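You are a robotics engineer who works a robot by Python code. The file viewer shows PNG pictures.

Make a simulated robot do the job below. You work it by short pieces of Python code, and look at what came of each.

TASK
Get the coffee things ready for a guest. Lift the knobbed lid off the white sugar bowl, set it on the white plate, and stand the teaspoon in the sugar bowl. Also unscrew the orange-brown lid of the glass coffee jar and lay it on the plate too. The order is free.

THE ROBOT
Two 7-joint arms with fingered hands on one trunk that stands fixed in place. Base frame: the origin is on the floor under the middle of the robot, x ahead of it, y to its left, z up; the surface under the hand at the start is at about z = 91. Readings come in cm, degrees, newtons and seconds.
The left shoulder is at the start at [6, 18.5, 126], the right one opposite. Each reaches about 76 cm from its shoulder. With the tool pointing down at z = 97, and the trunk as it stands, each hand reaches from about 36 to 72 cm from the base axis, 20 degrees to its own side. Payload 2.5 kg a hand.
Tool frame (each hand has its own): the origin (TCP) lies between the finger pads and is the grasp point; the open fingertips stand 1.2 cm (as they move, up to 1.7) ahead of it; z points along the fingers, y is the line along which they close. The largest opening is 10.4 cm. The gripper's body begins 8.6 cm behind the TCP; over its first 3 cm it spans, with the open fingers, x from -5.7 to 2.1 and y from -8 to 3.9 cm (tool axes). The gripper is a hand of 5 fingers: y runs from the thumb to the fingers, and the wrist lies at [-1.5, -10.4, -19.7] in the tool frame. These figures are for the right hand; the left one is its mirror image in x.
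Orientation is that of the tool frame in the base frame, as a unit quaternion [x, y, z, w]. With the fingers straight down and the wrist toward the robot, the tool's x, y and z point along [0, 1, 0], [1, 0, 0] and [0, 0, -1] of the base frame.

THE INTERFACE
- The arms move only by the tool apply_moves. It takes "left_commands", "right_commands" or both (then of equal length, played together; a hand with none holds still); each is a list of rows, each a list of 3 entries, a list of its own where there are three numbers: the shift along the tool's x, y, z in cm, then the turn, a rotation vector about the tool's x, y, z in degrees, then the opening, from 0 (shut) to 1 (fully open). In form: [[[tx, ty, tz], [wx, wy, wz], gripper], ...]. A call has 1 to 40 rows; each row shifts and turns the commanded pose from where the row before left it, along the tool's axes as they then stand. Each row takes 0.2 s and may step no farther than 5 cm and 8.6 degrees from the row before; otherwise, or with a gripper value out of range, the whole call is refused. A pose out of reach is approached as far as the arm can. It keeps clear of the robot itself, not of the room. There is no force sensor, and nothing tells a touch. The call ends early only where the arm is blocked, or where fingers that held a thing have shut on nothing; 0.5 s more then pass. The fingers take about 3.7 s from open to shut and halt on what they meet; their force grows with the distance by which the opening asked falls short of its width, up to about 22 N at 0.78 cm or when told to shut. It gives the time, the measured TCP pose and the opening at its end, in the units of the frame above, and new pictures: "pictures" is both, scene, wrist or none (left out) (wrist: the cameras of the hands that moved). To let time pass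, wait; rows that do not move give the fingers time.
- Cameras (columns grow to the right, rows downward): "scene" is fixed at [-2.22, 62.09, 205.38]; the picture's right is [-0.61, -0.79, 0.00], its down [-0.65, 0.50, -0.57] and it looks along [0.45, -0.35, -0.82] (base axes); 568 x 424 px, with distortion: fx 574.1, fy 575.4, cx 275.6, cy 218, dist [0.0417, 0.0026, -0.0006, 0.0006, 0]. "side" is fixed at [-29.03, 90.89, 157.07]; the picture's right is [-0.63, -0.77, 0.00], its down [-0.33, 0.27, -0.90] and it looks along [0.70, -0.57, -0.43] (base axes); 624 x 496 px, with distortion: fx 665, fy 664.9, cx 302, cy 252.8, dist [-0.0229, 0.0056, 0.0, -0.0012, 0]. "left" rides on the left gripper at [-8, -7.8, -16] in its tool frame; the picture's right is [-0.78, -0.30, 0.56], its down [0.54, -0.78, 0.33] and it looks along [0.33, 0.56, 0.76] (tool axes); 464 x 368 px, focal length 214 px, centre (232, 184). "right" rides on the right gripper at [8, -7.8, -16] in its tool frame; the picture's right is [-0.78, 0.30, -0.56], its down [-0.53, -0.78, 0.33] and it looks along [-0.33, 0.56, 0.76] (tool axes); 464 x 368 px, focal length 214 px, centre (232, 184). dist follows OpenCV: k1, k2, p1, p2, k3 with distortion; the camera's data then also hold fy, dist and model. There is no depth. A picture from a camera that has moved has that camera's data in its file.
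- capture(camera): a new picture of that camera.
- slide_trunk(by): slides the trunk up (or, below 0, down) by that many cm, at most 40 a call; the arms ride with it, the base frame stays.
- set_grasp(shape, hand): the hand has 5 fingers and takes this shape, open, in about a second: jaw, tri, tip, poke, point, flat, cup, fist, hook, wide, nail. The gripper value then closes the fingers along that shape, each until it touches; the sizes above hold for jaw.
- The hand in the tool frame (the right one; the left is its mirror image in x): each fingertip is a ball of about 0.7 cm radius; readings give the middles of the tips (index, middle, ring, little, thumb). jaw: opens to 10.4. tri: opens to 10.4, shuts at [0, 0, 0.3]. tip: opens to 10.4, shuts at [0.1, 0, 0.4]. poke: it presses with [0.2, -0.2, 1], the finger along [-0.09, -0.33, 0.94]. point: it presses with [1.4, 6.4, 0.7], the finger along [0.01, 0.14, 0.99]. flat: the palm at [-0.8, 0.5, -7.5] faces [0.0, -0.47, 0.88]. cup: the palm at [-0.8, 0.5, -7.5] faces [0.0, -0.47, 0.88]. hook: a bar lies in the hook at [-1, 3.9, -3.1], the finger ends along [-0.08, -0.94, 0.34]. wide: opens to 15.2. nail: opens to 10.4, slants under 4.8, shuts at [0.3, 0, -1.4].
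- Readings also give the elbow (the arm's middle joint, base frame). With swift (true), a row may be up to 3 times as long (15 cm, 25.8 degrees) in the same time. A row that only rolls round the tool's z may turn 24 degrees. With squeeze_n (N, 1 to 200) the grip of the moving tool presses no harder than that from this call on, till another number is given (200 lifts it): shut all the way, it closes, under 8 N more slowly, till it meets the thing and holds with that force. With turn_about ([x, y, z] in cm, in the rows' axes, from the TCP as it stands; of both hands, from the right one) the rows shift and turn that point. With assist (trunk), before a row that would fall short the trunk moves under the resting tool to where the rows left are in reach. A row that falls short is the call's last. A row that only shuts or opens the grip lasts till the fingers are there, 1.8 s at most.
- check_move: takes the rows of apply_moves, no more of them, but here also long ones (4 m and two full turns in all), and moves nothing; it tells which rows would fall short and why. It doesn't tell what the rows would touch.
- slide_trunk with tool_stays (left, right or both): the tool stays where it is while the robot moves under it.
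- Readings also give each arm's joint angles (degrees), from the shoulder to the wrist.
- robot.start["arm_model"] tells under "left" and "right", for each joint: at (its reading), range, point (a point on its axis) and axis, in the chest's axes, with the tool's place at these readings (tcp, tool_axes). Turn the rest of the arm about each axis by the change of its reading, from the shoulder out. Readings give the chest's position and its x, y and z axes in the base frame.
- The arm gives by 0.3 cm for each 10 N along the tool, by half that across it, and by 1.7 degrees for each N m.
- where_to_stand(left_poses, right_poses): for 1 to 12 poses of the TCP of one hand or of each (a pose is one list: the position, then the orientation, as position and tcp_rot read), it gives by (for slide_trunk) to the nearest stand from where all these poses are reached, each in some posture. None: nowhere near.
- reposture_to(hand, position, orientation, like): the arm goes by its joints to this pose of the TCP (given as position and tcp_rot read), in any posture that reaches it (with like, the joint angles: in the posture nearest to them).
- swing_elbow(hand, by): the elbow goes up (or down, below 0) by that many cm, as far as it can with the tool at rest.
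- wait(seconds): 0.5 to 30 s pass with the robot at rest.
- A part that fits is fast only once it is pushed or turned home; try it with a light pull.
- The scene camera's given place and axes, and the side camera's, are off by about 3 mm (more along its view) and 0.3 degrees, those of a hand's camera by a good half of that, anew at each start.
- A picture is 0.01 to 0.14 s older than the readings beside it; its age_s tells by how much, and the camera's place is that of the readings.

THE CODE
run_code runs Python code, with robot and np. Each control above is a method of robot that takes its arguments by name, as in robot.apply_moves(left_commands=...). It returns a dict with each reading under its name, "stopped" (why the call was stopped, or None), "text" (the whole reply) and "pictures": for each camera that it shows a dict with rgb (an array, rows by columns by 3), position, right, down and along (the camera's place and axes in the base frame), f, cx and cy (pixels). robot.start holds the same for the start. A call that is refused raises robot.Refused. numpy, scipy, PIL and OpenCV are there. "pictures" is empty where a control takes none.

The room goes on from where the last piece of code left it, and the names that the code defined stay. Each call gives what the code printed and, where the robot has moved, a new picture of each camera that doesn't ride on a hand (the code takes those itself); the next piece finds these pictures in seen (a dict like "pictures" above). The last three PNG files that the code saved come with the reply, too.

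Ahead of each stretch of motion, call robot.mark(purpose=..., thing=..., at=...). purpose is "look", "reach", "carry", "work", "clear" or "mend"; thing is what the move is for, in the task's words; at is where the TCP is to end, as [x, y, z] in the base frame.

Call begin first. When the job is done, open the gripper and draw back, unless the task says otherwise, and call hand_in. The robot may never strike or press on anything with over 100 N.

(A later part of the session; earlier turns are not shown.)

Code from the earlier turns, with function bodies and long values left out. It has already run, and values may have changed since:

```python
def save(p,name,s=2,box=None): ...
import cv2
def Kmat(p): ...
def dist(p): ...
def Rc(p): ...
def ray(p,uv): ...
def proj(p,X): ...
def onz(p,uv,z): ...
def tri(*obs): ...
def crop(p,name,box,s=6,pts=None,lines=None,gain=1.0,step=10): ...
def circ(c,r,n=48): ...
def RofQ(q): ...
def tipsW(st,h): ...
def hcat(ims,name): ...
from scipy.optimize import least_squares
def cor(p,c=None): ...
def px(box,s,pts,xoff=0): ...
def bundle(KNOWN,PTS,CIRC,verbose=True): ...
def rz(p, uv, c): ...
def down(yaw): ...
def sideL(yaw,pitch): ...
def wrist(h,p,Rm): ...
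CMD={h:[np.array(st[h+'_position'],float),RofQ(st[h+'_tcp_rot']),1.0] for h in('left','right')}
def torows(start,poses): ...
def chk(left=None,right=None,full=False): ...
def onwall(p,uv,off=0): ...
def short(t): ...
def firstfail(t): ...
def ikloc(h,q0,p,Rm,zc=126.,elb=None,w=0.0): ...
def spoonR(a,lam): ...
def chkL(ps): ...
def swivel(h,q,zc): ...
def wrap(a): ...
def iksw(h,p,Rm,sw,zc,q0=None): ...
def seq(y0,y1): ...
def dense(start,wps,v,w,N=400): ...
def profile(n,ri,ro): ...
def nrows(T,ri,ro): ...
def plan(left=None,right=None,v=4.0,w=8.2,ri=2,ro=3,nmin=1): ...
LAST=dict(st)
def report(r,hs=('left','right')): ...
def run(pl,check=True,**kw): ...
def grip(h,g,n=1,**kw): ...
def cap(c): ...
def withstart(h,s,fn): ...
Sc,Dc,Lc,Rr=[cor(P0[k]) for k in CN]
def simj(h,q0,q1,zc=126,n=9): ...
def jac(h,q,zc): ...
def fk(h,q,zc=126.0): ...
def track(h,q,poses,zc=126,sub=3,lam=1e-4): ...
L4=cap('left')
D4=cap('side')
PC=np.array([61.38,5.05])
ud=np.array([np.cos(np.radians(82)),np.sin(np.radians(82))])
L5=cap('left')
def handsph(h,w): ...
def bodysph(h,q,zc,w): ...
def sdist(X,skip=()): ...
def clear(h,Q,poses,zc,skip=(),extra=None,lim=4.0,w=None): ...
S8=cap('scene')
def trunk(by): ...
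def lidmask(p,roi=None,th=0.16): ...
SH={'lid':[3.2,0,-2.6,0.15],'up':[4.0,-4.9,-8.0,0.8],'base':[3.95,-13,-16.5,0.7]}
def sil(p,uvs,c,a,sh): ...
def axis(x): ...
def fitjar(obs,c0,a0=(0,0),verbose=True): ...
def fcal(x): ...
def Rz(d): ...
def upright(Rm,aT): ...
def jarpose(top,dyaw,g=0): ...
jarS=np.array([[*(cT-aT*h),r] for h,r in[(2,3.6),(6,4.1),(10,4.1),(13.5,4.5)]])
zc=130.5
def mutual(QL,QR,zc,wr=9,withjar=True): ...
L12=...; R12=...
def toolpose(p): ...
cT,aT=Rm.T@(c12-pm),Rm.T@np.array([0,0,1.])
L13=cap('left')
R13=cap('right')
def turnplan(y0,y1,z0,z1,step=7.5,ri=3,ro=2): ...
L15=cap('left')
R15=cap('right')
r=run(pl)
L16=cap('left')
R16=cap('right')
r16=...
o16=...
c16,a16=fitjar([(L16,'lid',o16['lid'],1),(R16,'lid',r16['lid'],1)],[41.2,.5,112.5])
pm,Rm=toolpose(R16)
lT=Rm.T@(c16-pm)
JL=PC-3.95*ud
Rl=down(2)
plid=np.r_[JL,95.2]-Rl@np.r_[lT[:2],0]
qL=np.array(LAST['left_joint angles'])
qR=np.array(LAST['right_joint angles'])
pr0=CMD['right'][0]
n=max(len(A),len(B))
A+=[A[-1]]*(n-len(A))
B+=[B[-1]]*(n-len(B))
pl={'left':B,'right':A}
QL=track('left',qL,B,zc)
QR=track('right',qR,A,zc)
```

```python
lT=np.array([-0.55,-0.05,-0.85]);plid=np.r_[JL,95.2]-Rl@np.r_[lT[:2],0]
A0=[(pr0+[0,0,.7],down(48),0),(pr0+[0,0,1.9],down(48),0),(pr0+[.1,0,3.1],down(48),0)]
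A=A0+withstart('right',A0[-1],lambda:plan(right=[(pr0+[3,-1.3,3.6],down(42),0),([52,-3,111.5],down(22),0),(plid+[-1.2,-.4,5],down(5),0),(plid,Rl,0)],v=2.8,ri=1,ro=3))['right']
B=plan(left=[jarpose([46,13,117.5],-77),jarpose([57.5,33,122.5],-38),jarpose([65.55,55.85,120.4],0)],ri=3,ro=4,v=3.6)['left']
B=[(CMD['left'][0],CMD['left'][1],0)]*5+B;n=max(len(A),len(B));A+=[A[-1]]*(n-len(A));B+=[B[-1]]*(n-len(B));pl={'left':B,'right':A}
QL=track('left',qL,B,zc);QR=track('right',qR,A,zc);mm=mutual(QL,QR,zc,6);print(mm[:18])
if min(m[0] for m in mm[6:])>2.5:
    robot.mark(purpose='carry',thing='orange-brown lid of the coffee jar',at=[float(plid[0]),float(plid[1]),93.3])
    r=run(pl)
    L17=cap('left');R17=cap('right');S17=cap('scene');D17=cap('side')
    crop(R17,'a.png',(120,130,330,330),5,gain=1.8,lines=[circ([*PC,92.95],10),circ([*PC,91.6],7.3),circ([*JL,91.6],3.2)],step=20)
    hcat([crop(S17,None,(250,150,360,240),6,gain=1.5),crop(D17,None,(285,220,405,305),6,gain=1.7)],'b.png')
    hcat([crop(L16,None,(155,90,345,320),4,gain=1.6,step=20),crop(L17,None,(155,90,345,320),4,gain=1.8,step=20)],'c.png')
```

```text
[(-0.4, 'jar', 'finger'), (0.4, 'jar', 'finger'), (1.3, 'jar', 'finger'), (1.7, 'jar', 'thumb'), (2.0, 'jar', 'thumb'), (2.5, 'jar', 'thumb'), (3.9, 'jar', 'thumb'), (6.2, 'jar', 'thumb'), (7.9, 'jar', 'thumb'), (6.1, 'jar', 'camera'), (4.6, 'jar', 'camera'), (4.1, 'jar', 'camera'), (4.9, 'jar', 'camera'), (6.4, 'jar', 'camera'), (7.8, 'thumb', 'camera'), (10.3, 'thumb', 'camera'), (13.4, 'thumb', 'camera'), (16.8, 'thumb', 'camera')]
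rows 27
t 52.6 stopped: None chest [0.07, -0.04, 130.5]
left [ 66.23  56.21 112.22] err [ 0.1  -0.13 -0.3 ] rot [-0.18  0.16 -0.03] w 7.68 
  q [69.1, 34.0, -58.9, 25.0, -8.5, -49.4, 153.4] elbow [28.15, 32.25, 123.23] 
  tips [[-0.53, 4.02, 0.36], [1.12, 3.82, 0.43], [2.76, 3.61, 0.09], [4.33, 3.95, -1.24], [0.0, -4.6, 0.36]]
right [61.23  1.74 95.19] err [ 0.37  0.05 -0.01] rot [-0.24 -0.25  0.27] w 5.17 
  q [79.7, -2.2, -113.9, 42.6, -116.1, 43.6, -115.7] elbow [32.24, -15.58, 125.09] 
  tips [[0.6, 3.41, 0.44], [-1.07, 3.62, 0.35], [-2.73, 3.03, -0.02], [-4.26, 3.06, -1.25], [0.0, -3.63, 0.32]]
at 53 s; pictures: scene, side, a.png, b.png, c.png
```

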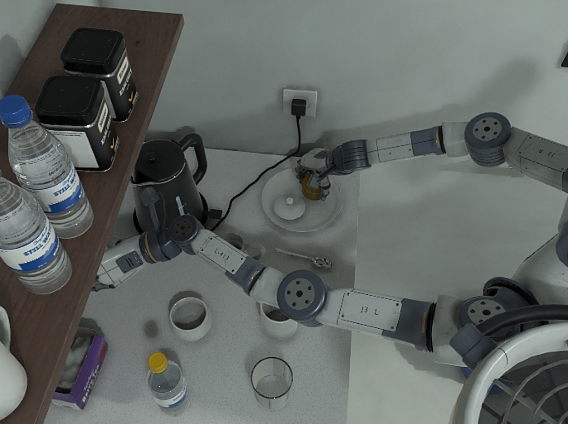

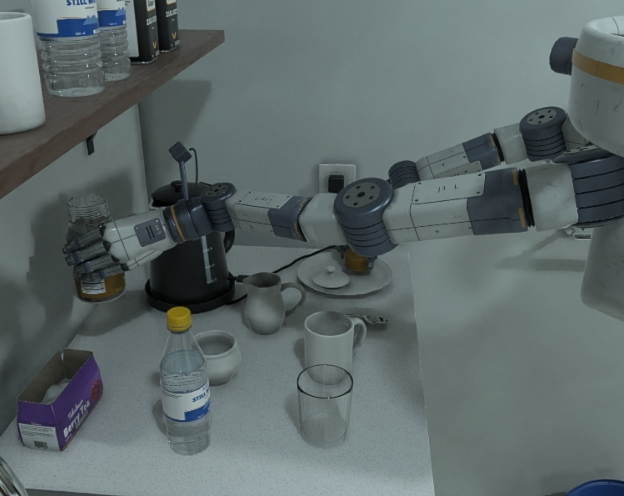

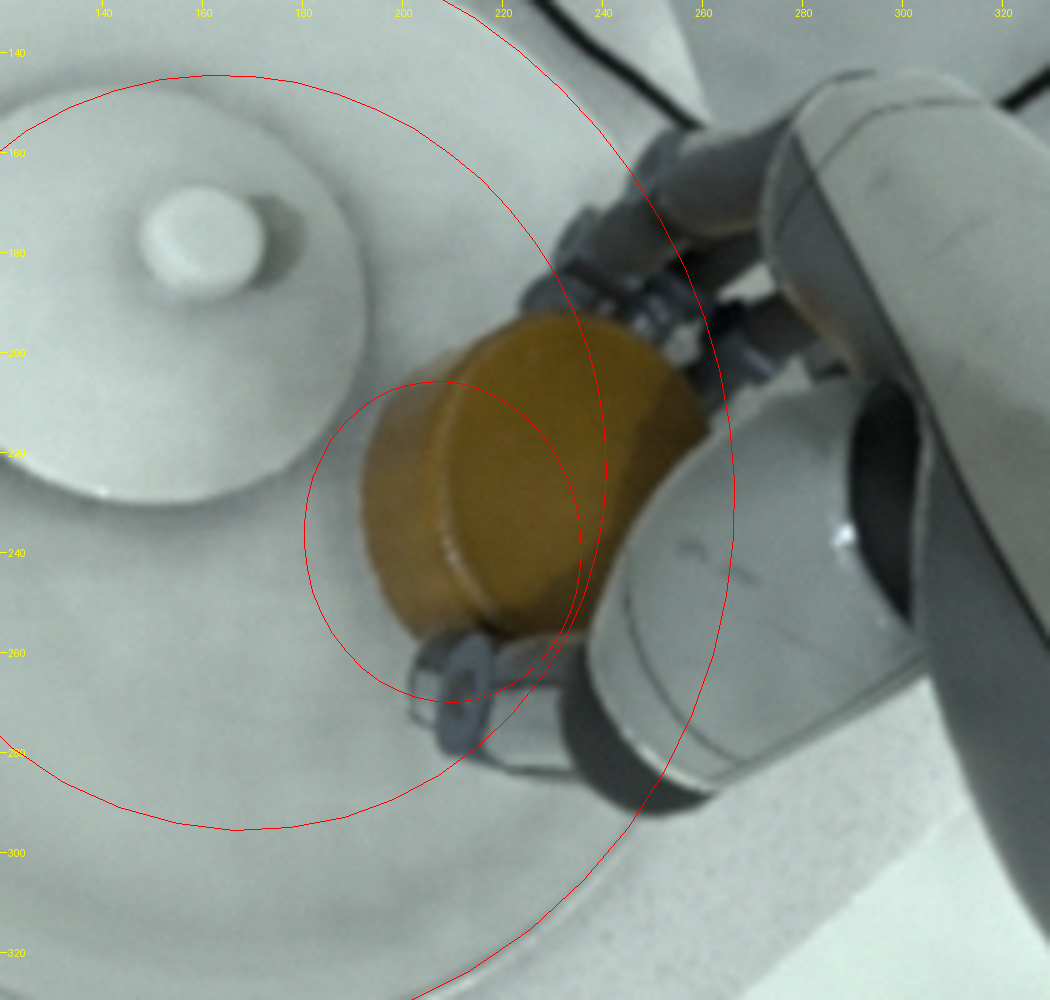

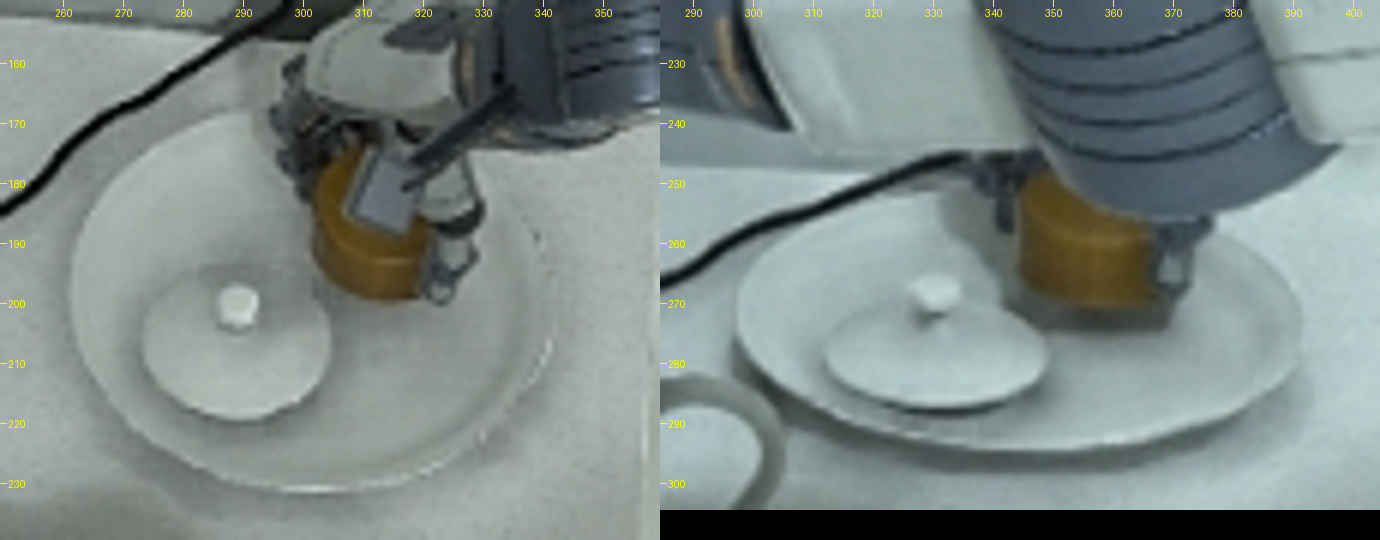

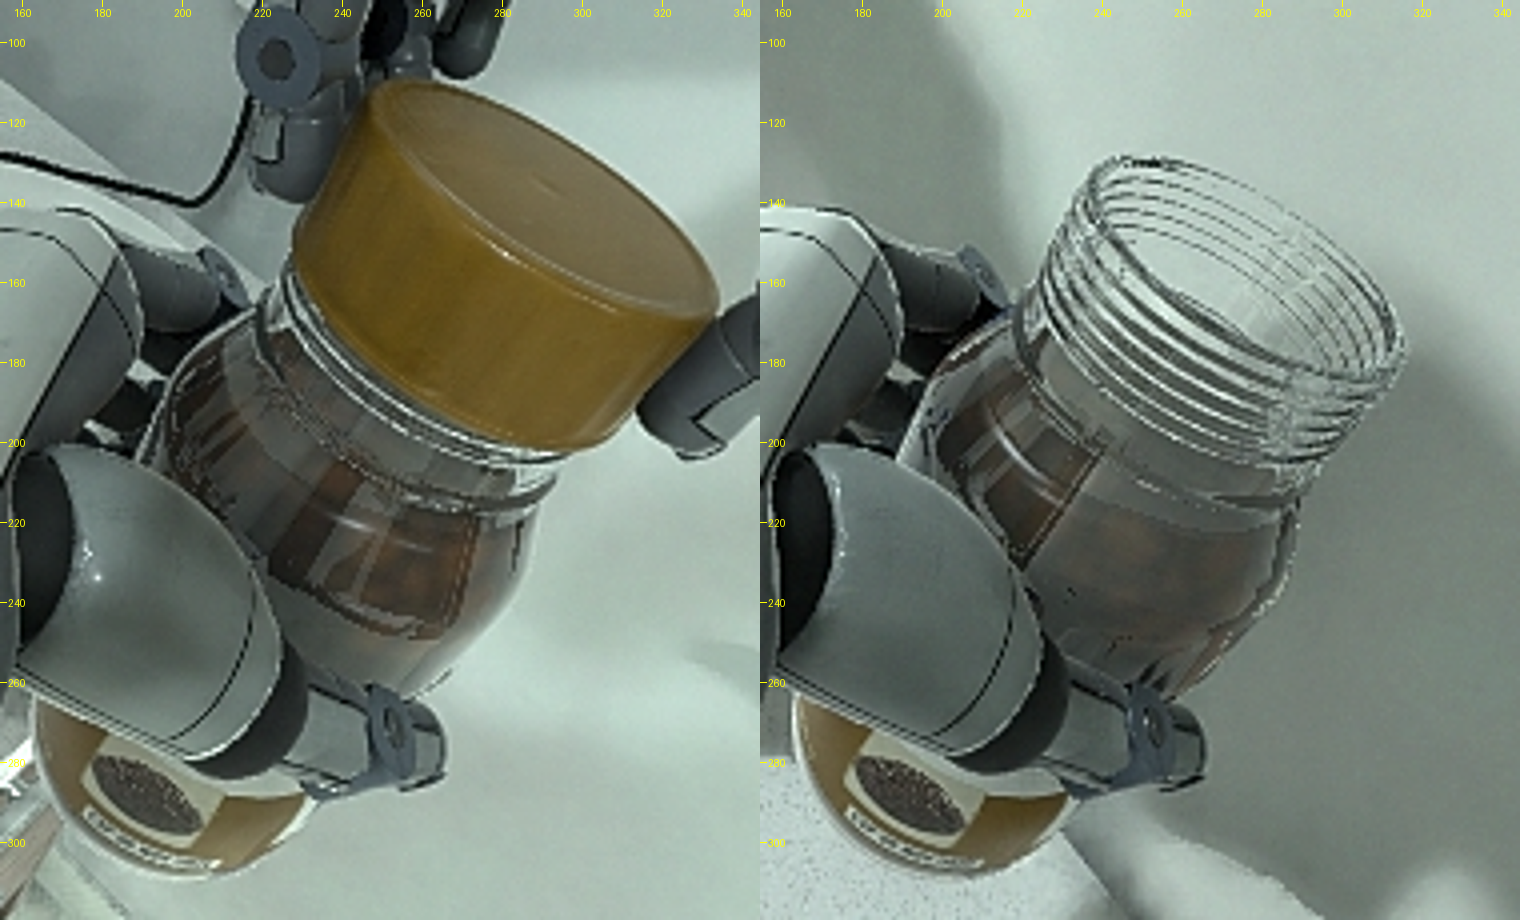

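```python
s17=px((250,150),6,[(312,230),(320,180),(345,152),(320,268),(350,293),(390,302)])
d17=px((285,220),6,[(1017,205),(1018,260),(1035,295),(1080,310),(1125,309),(1030,178)],660)
r17=px((120,130),5,[(362,500),(375,425),(420,372),(490,332),(560,312),(640,335),(700,405),(380,585),(415,635)])
def fitlevel(obs,c0):
    f=lambda x:np.concatenate([sil(p,uv,x,np.array([0,0,1.]),SH['lid']) for p,uv in obs])
    s=least_squares(f,c0,jac=lambda x:np.array([(f(x+e)-f(x-e))/2e-3 for e in np.eye(3)*1e-3]).T);return s.x.round(2),np.sqrt(np.mean(s.fun**2)).round(2)
print(fitlevel([(S17,s17),(D17,d17)],[61,1,96]),fitlevel([(R17,r17)],[61,1,96]),fitlevel([(S17,s17),(D17,d17),(R17,r17)],[61,1,96]))
print('knob',tri((S17,(289.1,200.3)),(D17,(330.6,268.5))),tri((S17,(289.1,200.3)),(D17,(330.6,268.5)),(R17,(160,177.8))))
pm,Rm=toolpose(L17);print(pm,'jar top',pm+Rm@cT,Rm@aT)
```

```text
(array([61.09,  1.29, 96.13]), np.float64(0.34)) (array([61.11,  1.04, 96.24]), np.float64(0.34)) (array([61.24,  1.  , 96.  ]), np.float64(0.55))
knob (array([61.61,  8.84, 94.81]), [0.02, 0.02]) (array([61.7 ,  8.7 , 94.67]), [0.05, 0.09, 0.1])
[ 66.28411235  56.15480747 112.3514124 ] jar top [ 65.72893869  55.65843156 120.48438356] [ 0.00155082 -0.00285263  0.99999473]
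at 53 s; pictures: none, as the robot has not moved
```

```python
pl2=plid+[-.25,-.1,0];pl2[2]=93.3
r=run(plan(right=[(pl2,Rl,0)],v=0.9,ri=0,ro=2))
R18=cap('right');D18=cap('side')
hcat([crop(R17,None,(165,170,285,295),5,gain=1.8),crop(R18,None,(165,170,285,295),5,gain=1.8)],'a.png')
hcat([crop(D17,None,(320,240,400,300),8,gain=1.8),crop(D18,None,(320,240,400,300),8,gain=1.8)],'b.png')
def shift(a,b,box):
    g=lambda p:(lambda x:(x[...,0]-x[...,2])/(x.sum(2)+10))(np.asarray(p['rgb']).astype(np.float32))[box[1]:box[3],box[0]:box[2]]
    W=np.eye(2,3,dtype=np.float32);_,W=cv2.findTransformECC(g(a),g(b),W,cv2.MOTION_TRANSLATION);return W[:,2].round(2)
print(shift(R17,R18,(185,185,270,262)))
```

```text
rows 4
t 53.7 stopped: None chest [-0.07, 0.03, 130.57]
right [61.05  1.72 93.42] err [0.44 0.13 0.12] rot [-0.24 -0.25  0.27] w 5.17 
  q [74.5, -2.1, -106.4, 40.1, -123.6, 44.4, -117.7] elbow [31.9, -15.81, 123.06] 
  tips [[0.6, 3.41, 0.44], [-1.07, 3.62, 0.35], [-2.73, 3.03, -0.02], [-4.26, 3.06, -1.25], [0.0, -3.63, 0.32]]
[ 0.06 -0.21]
at 54 s; pictures: scene, side, a.png, b.png
```

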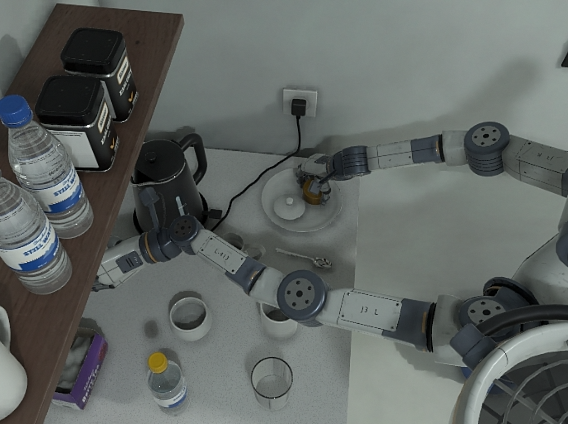

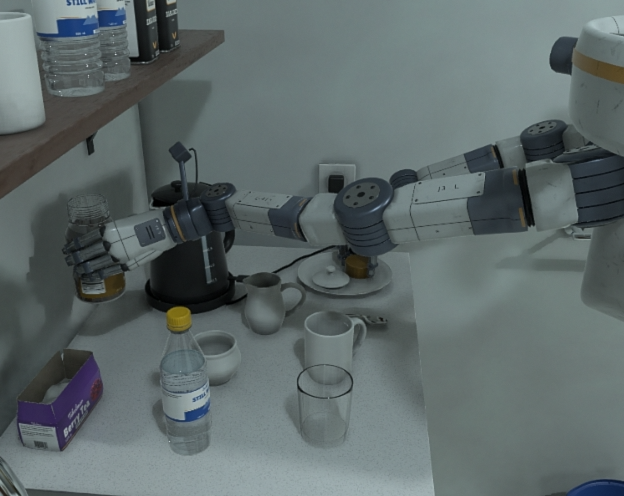

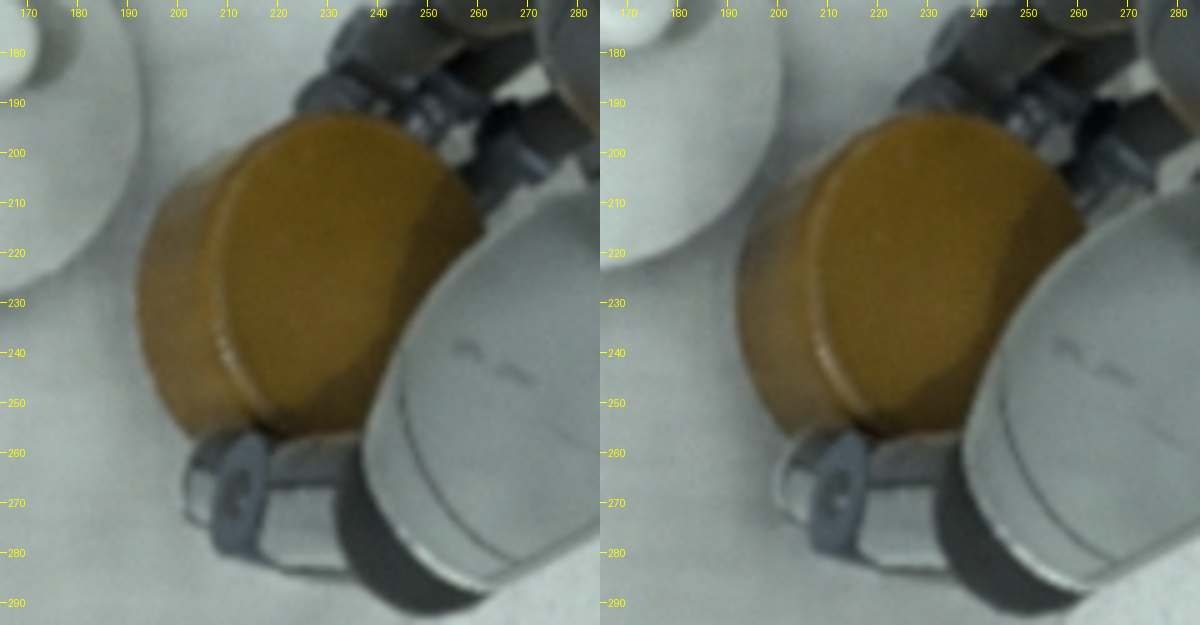

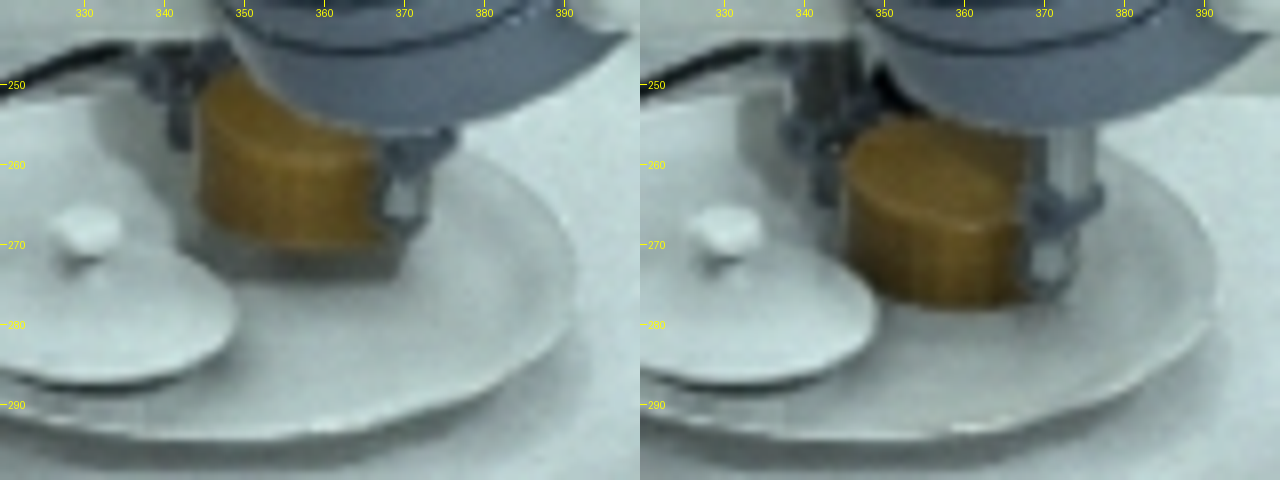

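```python
park=np.array([40,-12,116.])
robot.mark(purpose='clear',thing='orange-brown lid of the coffee jar',at=park.tolist())
A=[(pl2,Rl,.77)]
A+=withstart('right',A[-1],lambda:plan(right=[(pl2+[-.1,0,4],Rl,.8),([52,-4,109],down(16),.92),(park,down(35),1)],v=3.8,ri=3,ro=3))['right']
print([a[0].round(1).tolist() for a in A[:5]])
r=run({'right':A})
S19=cap('scene');D19=cap('side');L19=cap('left')
hcat([crop(S19,None,(250,150,360,240),6,gain=1.5),crop(D19,None,(285,220,405,305),6,gain=1.7)],'a.png')
pm,Rm=toolpose(L19);c=pm+Rm@cT-[0,0,.12];print(c,LAST['left_position'])
crop(D19,'b.png',(50,185,150,320),8,gain=1.9,lines=[circ(c-[0,0,16.47],3.4),circ(c-[0,0,.25],2.9)])
```

```text
[[60.6, 1.6, 93.3], [60.6, 1.6, 94.2], [60.6, 1.6, 96.0], [60.3, 1.5, 98.7], [58.9, 0.6, 101.8]]
rows 14
t 57.5 stopped: None chest [-0.07, 0.02, 130.56]
right [ 40.25 -12.14 115.96] err [ 0.25 -0.14 -0.04] rot [0.   0.   0.23] w 10.21 
  q [107.1, 63.3, -97.1, 127.3, -98.4, 59.8, -146.4] elbow [19.65, -41.92, 134.4] 
  tips [[0.52, 5.78, 0.27], [-1.13, 5.92, 0.39], [-2.66, 5.97, 0.0], [-4.17, 5.37, -1.71], [0.02, -5.86, 0.13]]
[ 65.7035943   55.66213613 120.33646333] [66.2, 56.21, 112.2]
at 57 s; pictures: scene, side, a.png, b.png
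```

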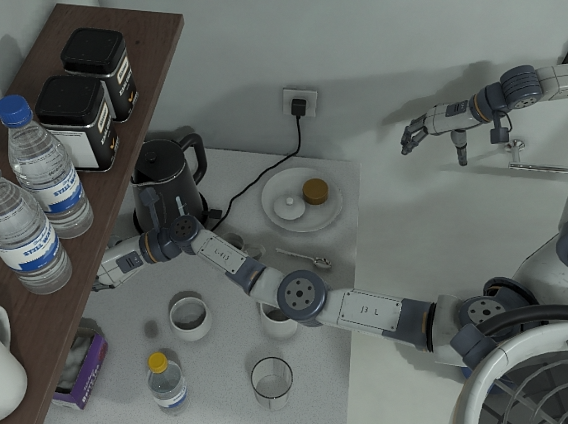

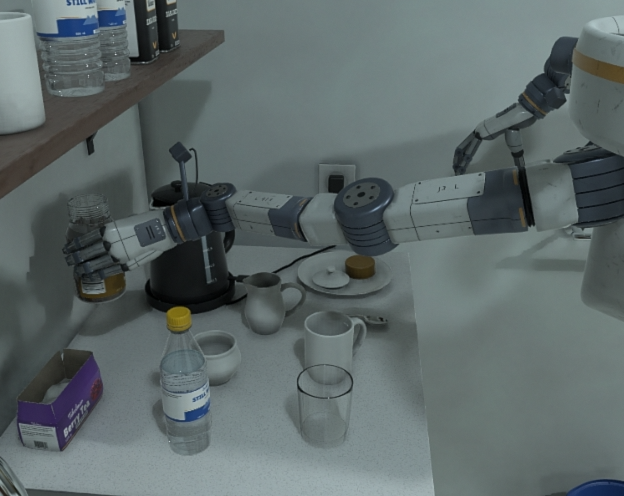

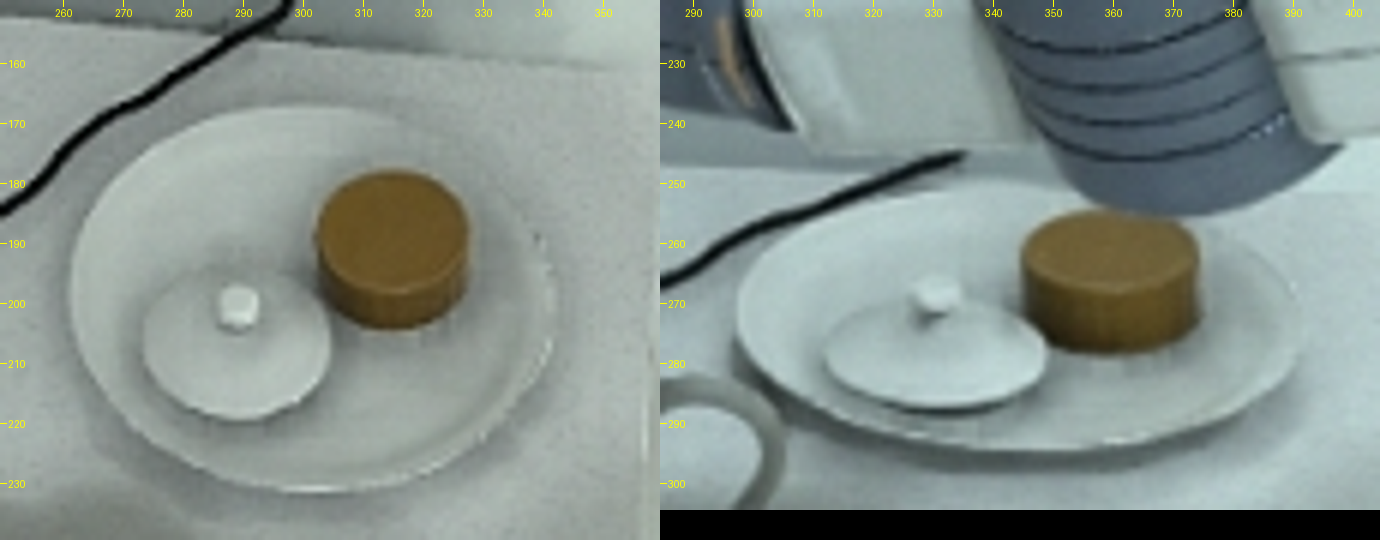

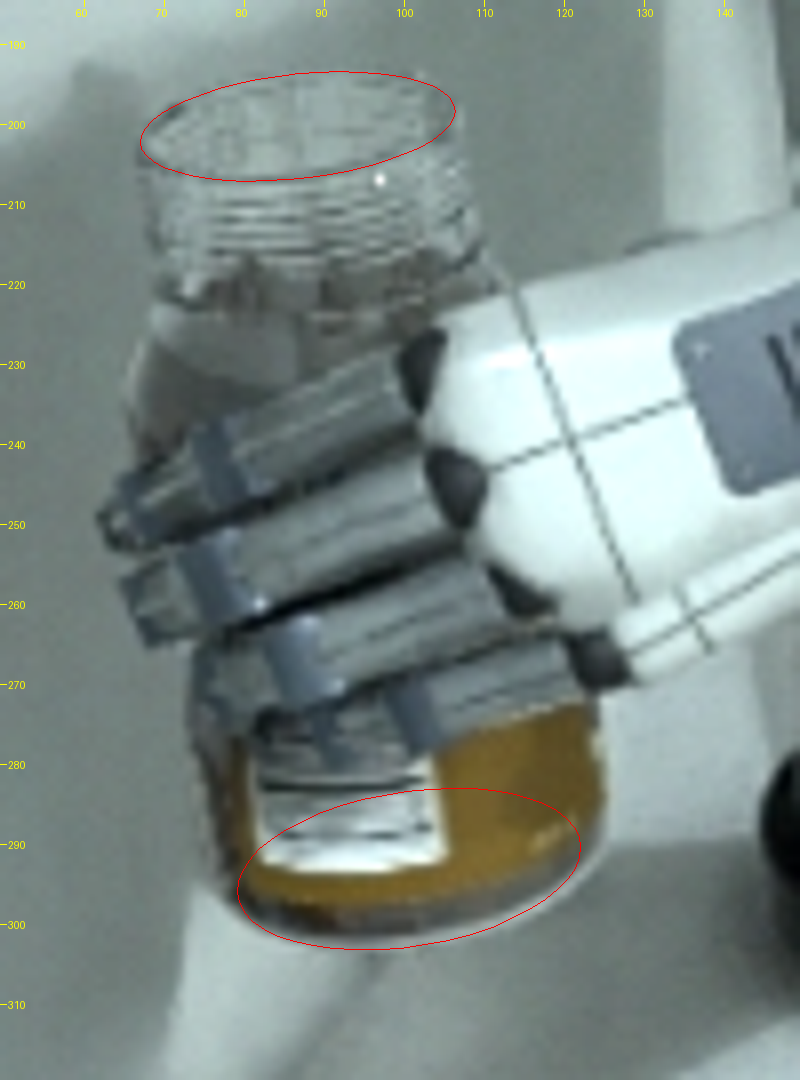

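```python
robot.mark(purpose='carry',thing='glass coffee jar',at=[66.2,56.2,99.3])
r=trunk(-12.95)
L20=cap('left');D20=cap('side');S20=cap('scene');R20=cap('right')
pm,Rm=toolpose(L20);c=pm+Rm@cT-[0,0,.12];print(c,pm)
hcat([crop(L19,None,(155,90,345,320),4,gain=1.8,step=20),crop(L20,None,(155,90,345,320),4,gain=1.6,step=20)],'a.png')
hcat([crop(Dc,None,(60,255,145,375),8,gain=1.7),crop(D20,None,(60,255,145,375),8,gain=1.7)],'b.png')
save(R20,'c.png')
```

```text
t 59.6 stopped: None chest [-0.07, 0.2, 117.46]
left [66.26 56.17 99.44] err [ 0.13 -0.17 -0.13] rot [-0.03  0.19 -0.07] w 7.52 
  q [69.7, 34.0, -60.4, 24.7, -7.4, -49.3, 153.6] elbow [28.26, 32.14, 110.15] 
  tips [[-0.59, 3.87, 0.43], [1.06, 3.82, 0.43], [2.87, 3.49, 0.07], [4.33, 3.95, -1.24], [0.0, -4.6, 0.36]]
right [ 40.35 -11.86 103.09] err [0.35 0.14 0.04] rot [0.05 0.1  0.23] w 10.21 
  q [109.3, 63.0, -99.1, 127.2, -97.6, 59.2, -146.2] elbow [19.33, -41.56, 121.76] 
  tips [[0.52, 5.78, 0.27], [-1.13, 5.92, 0.39], [-2.66, 5.97, 0.0], [-4.17, 5.37, -1.71], [0.02, -5.86, 0.13]]
[ 65.67827193  55.74517062 107.49881709] [66.23367464 56.25127752 99.48646132]
at 60 s; pictures: scene, side, a.png, b.png, c.png
```

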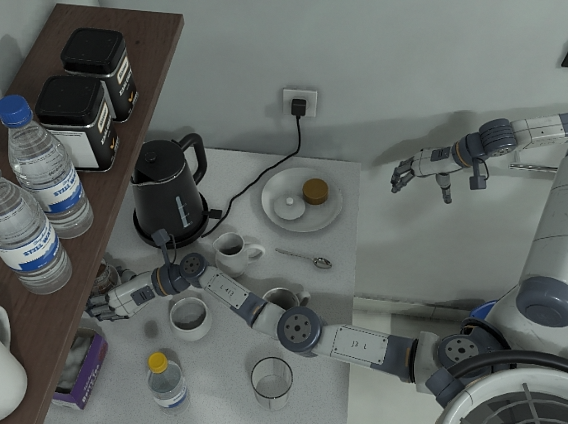

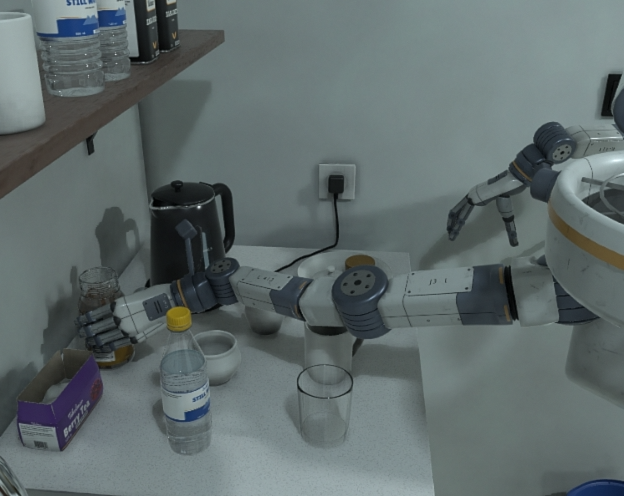

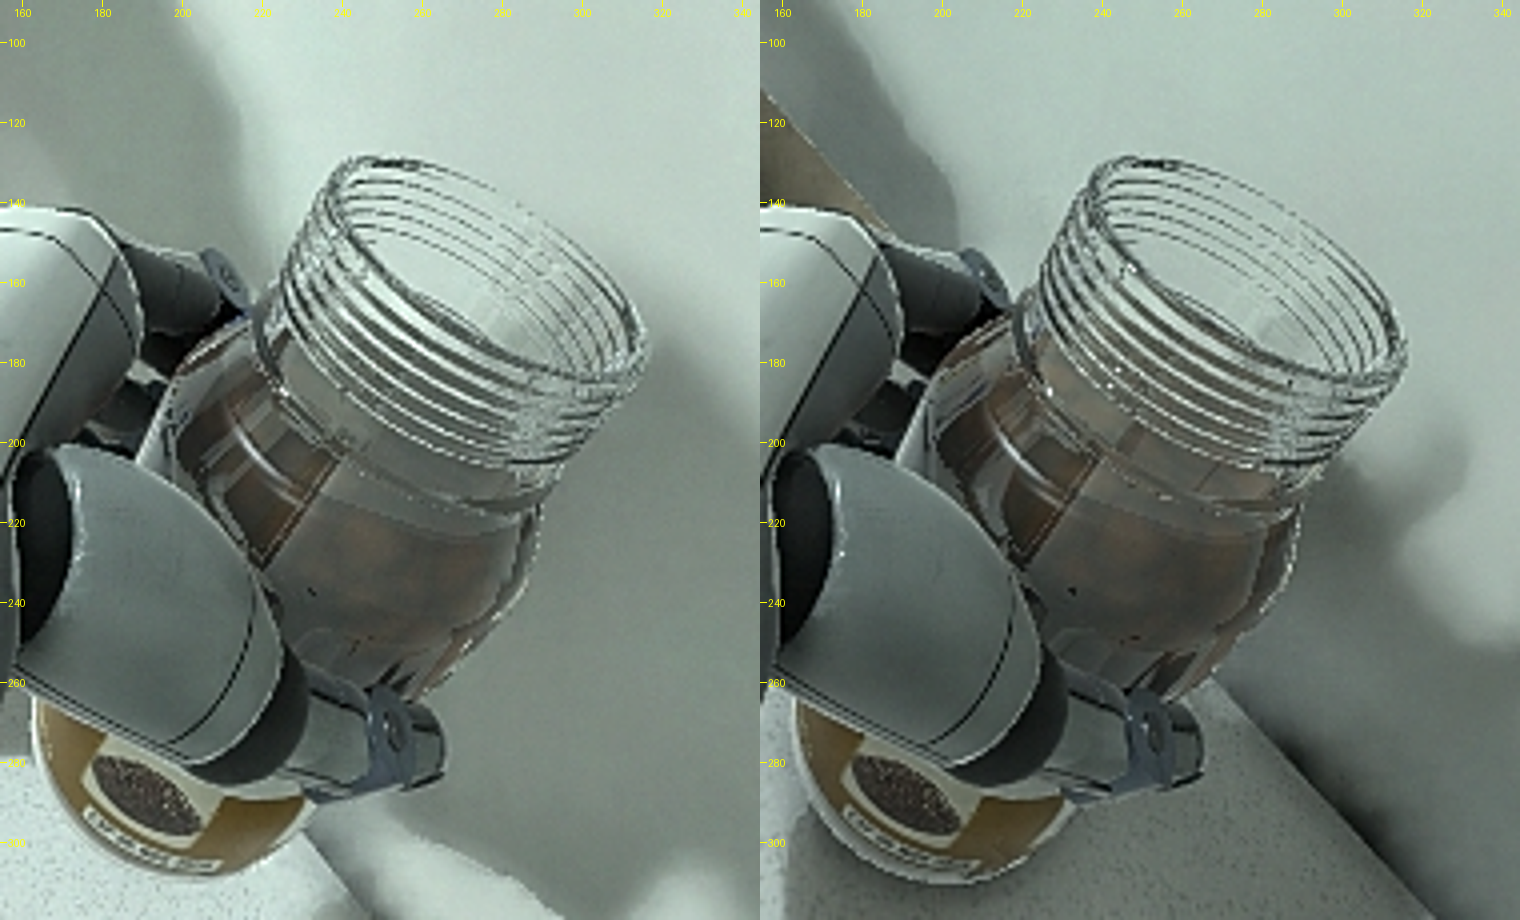

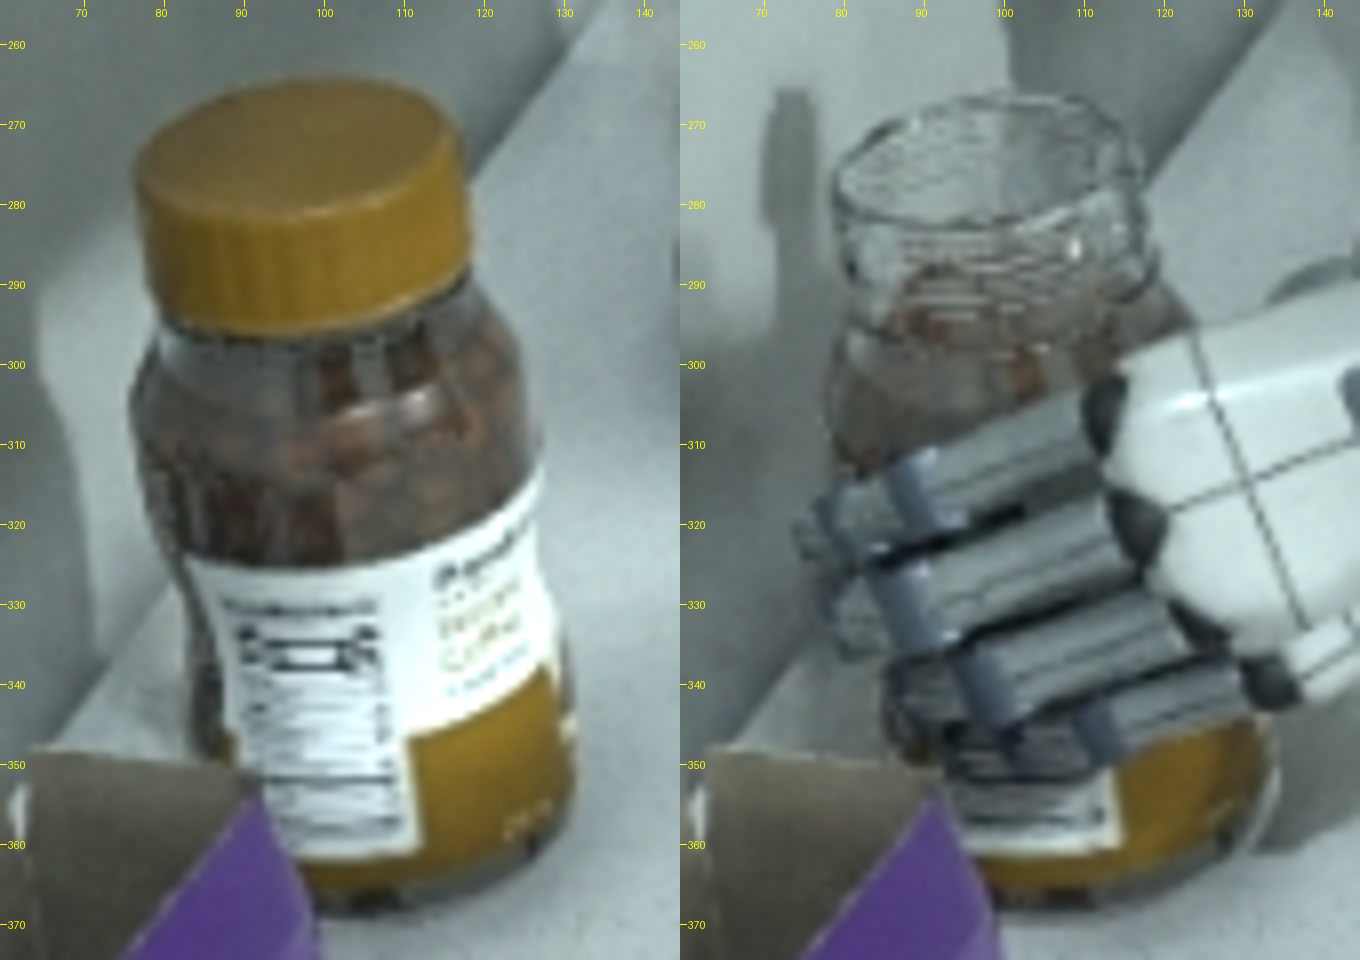

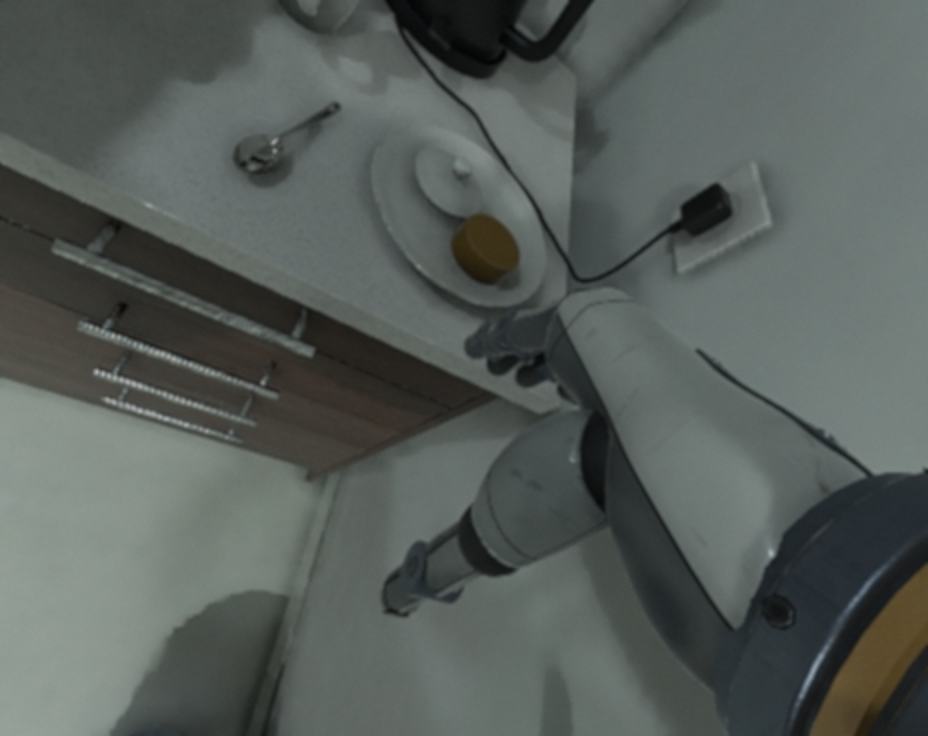

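```python
robot.mark(purpose='clear',thing='glass coffee jar',at=[66.2,56.2,109.4])
r=grip('left',1.0)
if LAST['left_grip_width']>9.4: r=trunk(10)
zc=127.5
S21=cap('scene');D21=cap('side');R21=cap('right');L21=cap('left')
hcat([crop(R20,None,(105,35,185,105),9,gain=1.8),crop(S21,None,(265,230,340,285),11,gain=1.6)],'a.png')
hcat([crop(L4,None,(390,70,464,125),8,gain=2.0),crop(L5,None,(205,325,260,368),8,gain=2.2),crop(D4,None,(325,300,400,340),8,gain=1.8)],'b.png')
hcat([crop(Dc,None,(60,255,145,375),6,gain=1.7),crop(D21,None,(60,255,145,375),6,gain=1.7)],'c.png')
```

```text
rows 1
t 61.0 stopped: None chest [-0.1, 0.17, 117.45]
left [66.18 56.07 99.41] err [ 0.05 -0.27 -0.16] rot [-0.18  0.16 -0.03] w 10.14 
  q [69.7, 33.9, -60.4, 24.5, -7.3, -49.2, 153.6] elbow [28.17, 32.27, 110.51] 
  tips [[-0.62, 5.73, 0.3], [1.12, 5.84, 0.38], [2.82, 5.92, 0.11], [4.33, 5.6, -1.99], [0.0, -5.95, 0.14]]
t 62.9 stopped: None chest [0.07, -0.03, 127.46]
left [ 66.31  56.13 109.44] err [ 0.18 -0.21 -0.13] rot [-0.08  0.17  0.02] w 10.13 
  q [69.6, 33.9, -60.5, 24.6, -7.3, -49.2, 153.6] elbow [28.26, 32.08, 120.05] 
  tips [[-0.62, 5.73, 0.3], [1.12, 5.84, 0.38], [2.82, 5.92, 0.11], [4.33, 5.6, -1.99], [0.0, -5.95, 0.14]]
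right [ 40.4  -11.94 112.91] err [ 0.4   0.06 -0.14] rot [0.11 0.2  0.08] w 10.21 
  q [109.2, 63.0, -99.1, 127.1, -97.7, 59.1, -146.2] elbow [19.18, -41.67, 131.86] 
  tips [[0.52, 5.78, 0.27], [-1.13, 5.92, 0.39], [-2.66, 5.97, 0.0], [-4.17, 5.37, -1.71], [0.02, -5.86, 0.13]]
at 63 s; pictures: scene, side, a.png, b.png, c.png
```

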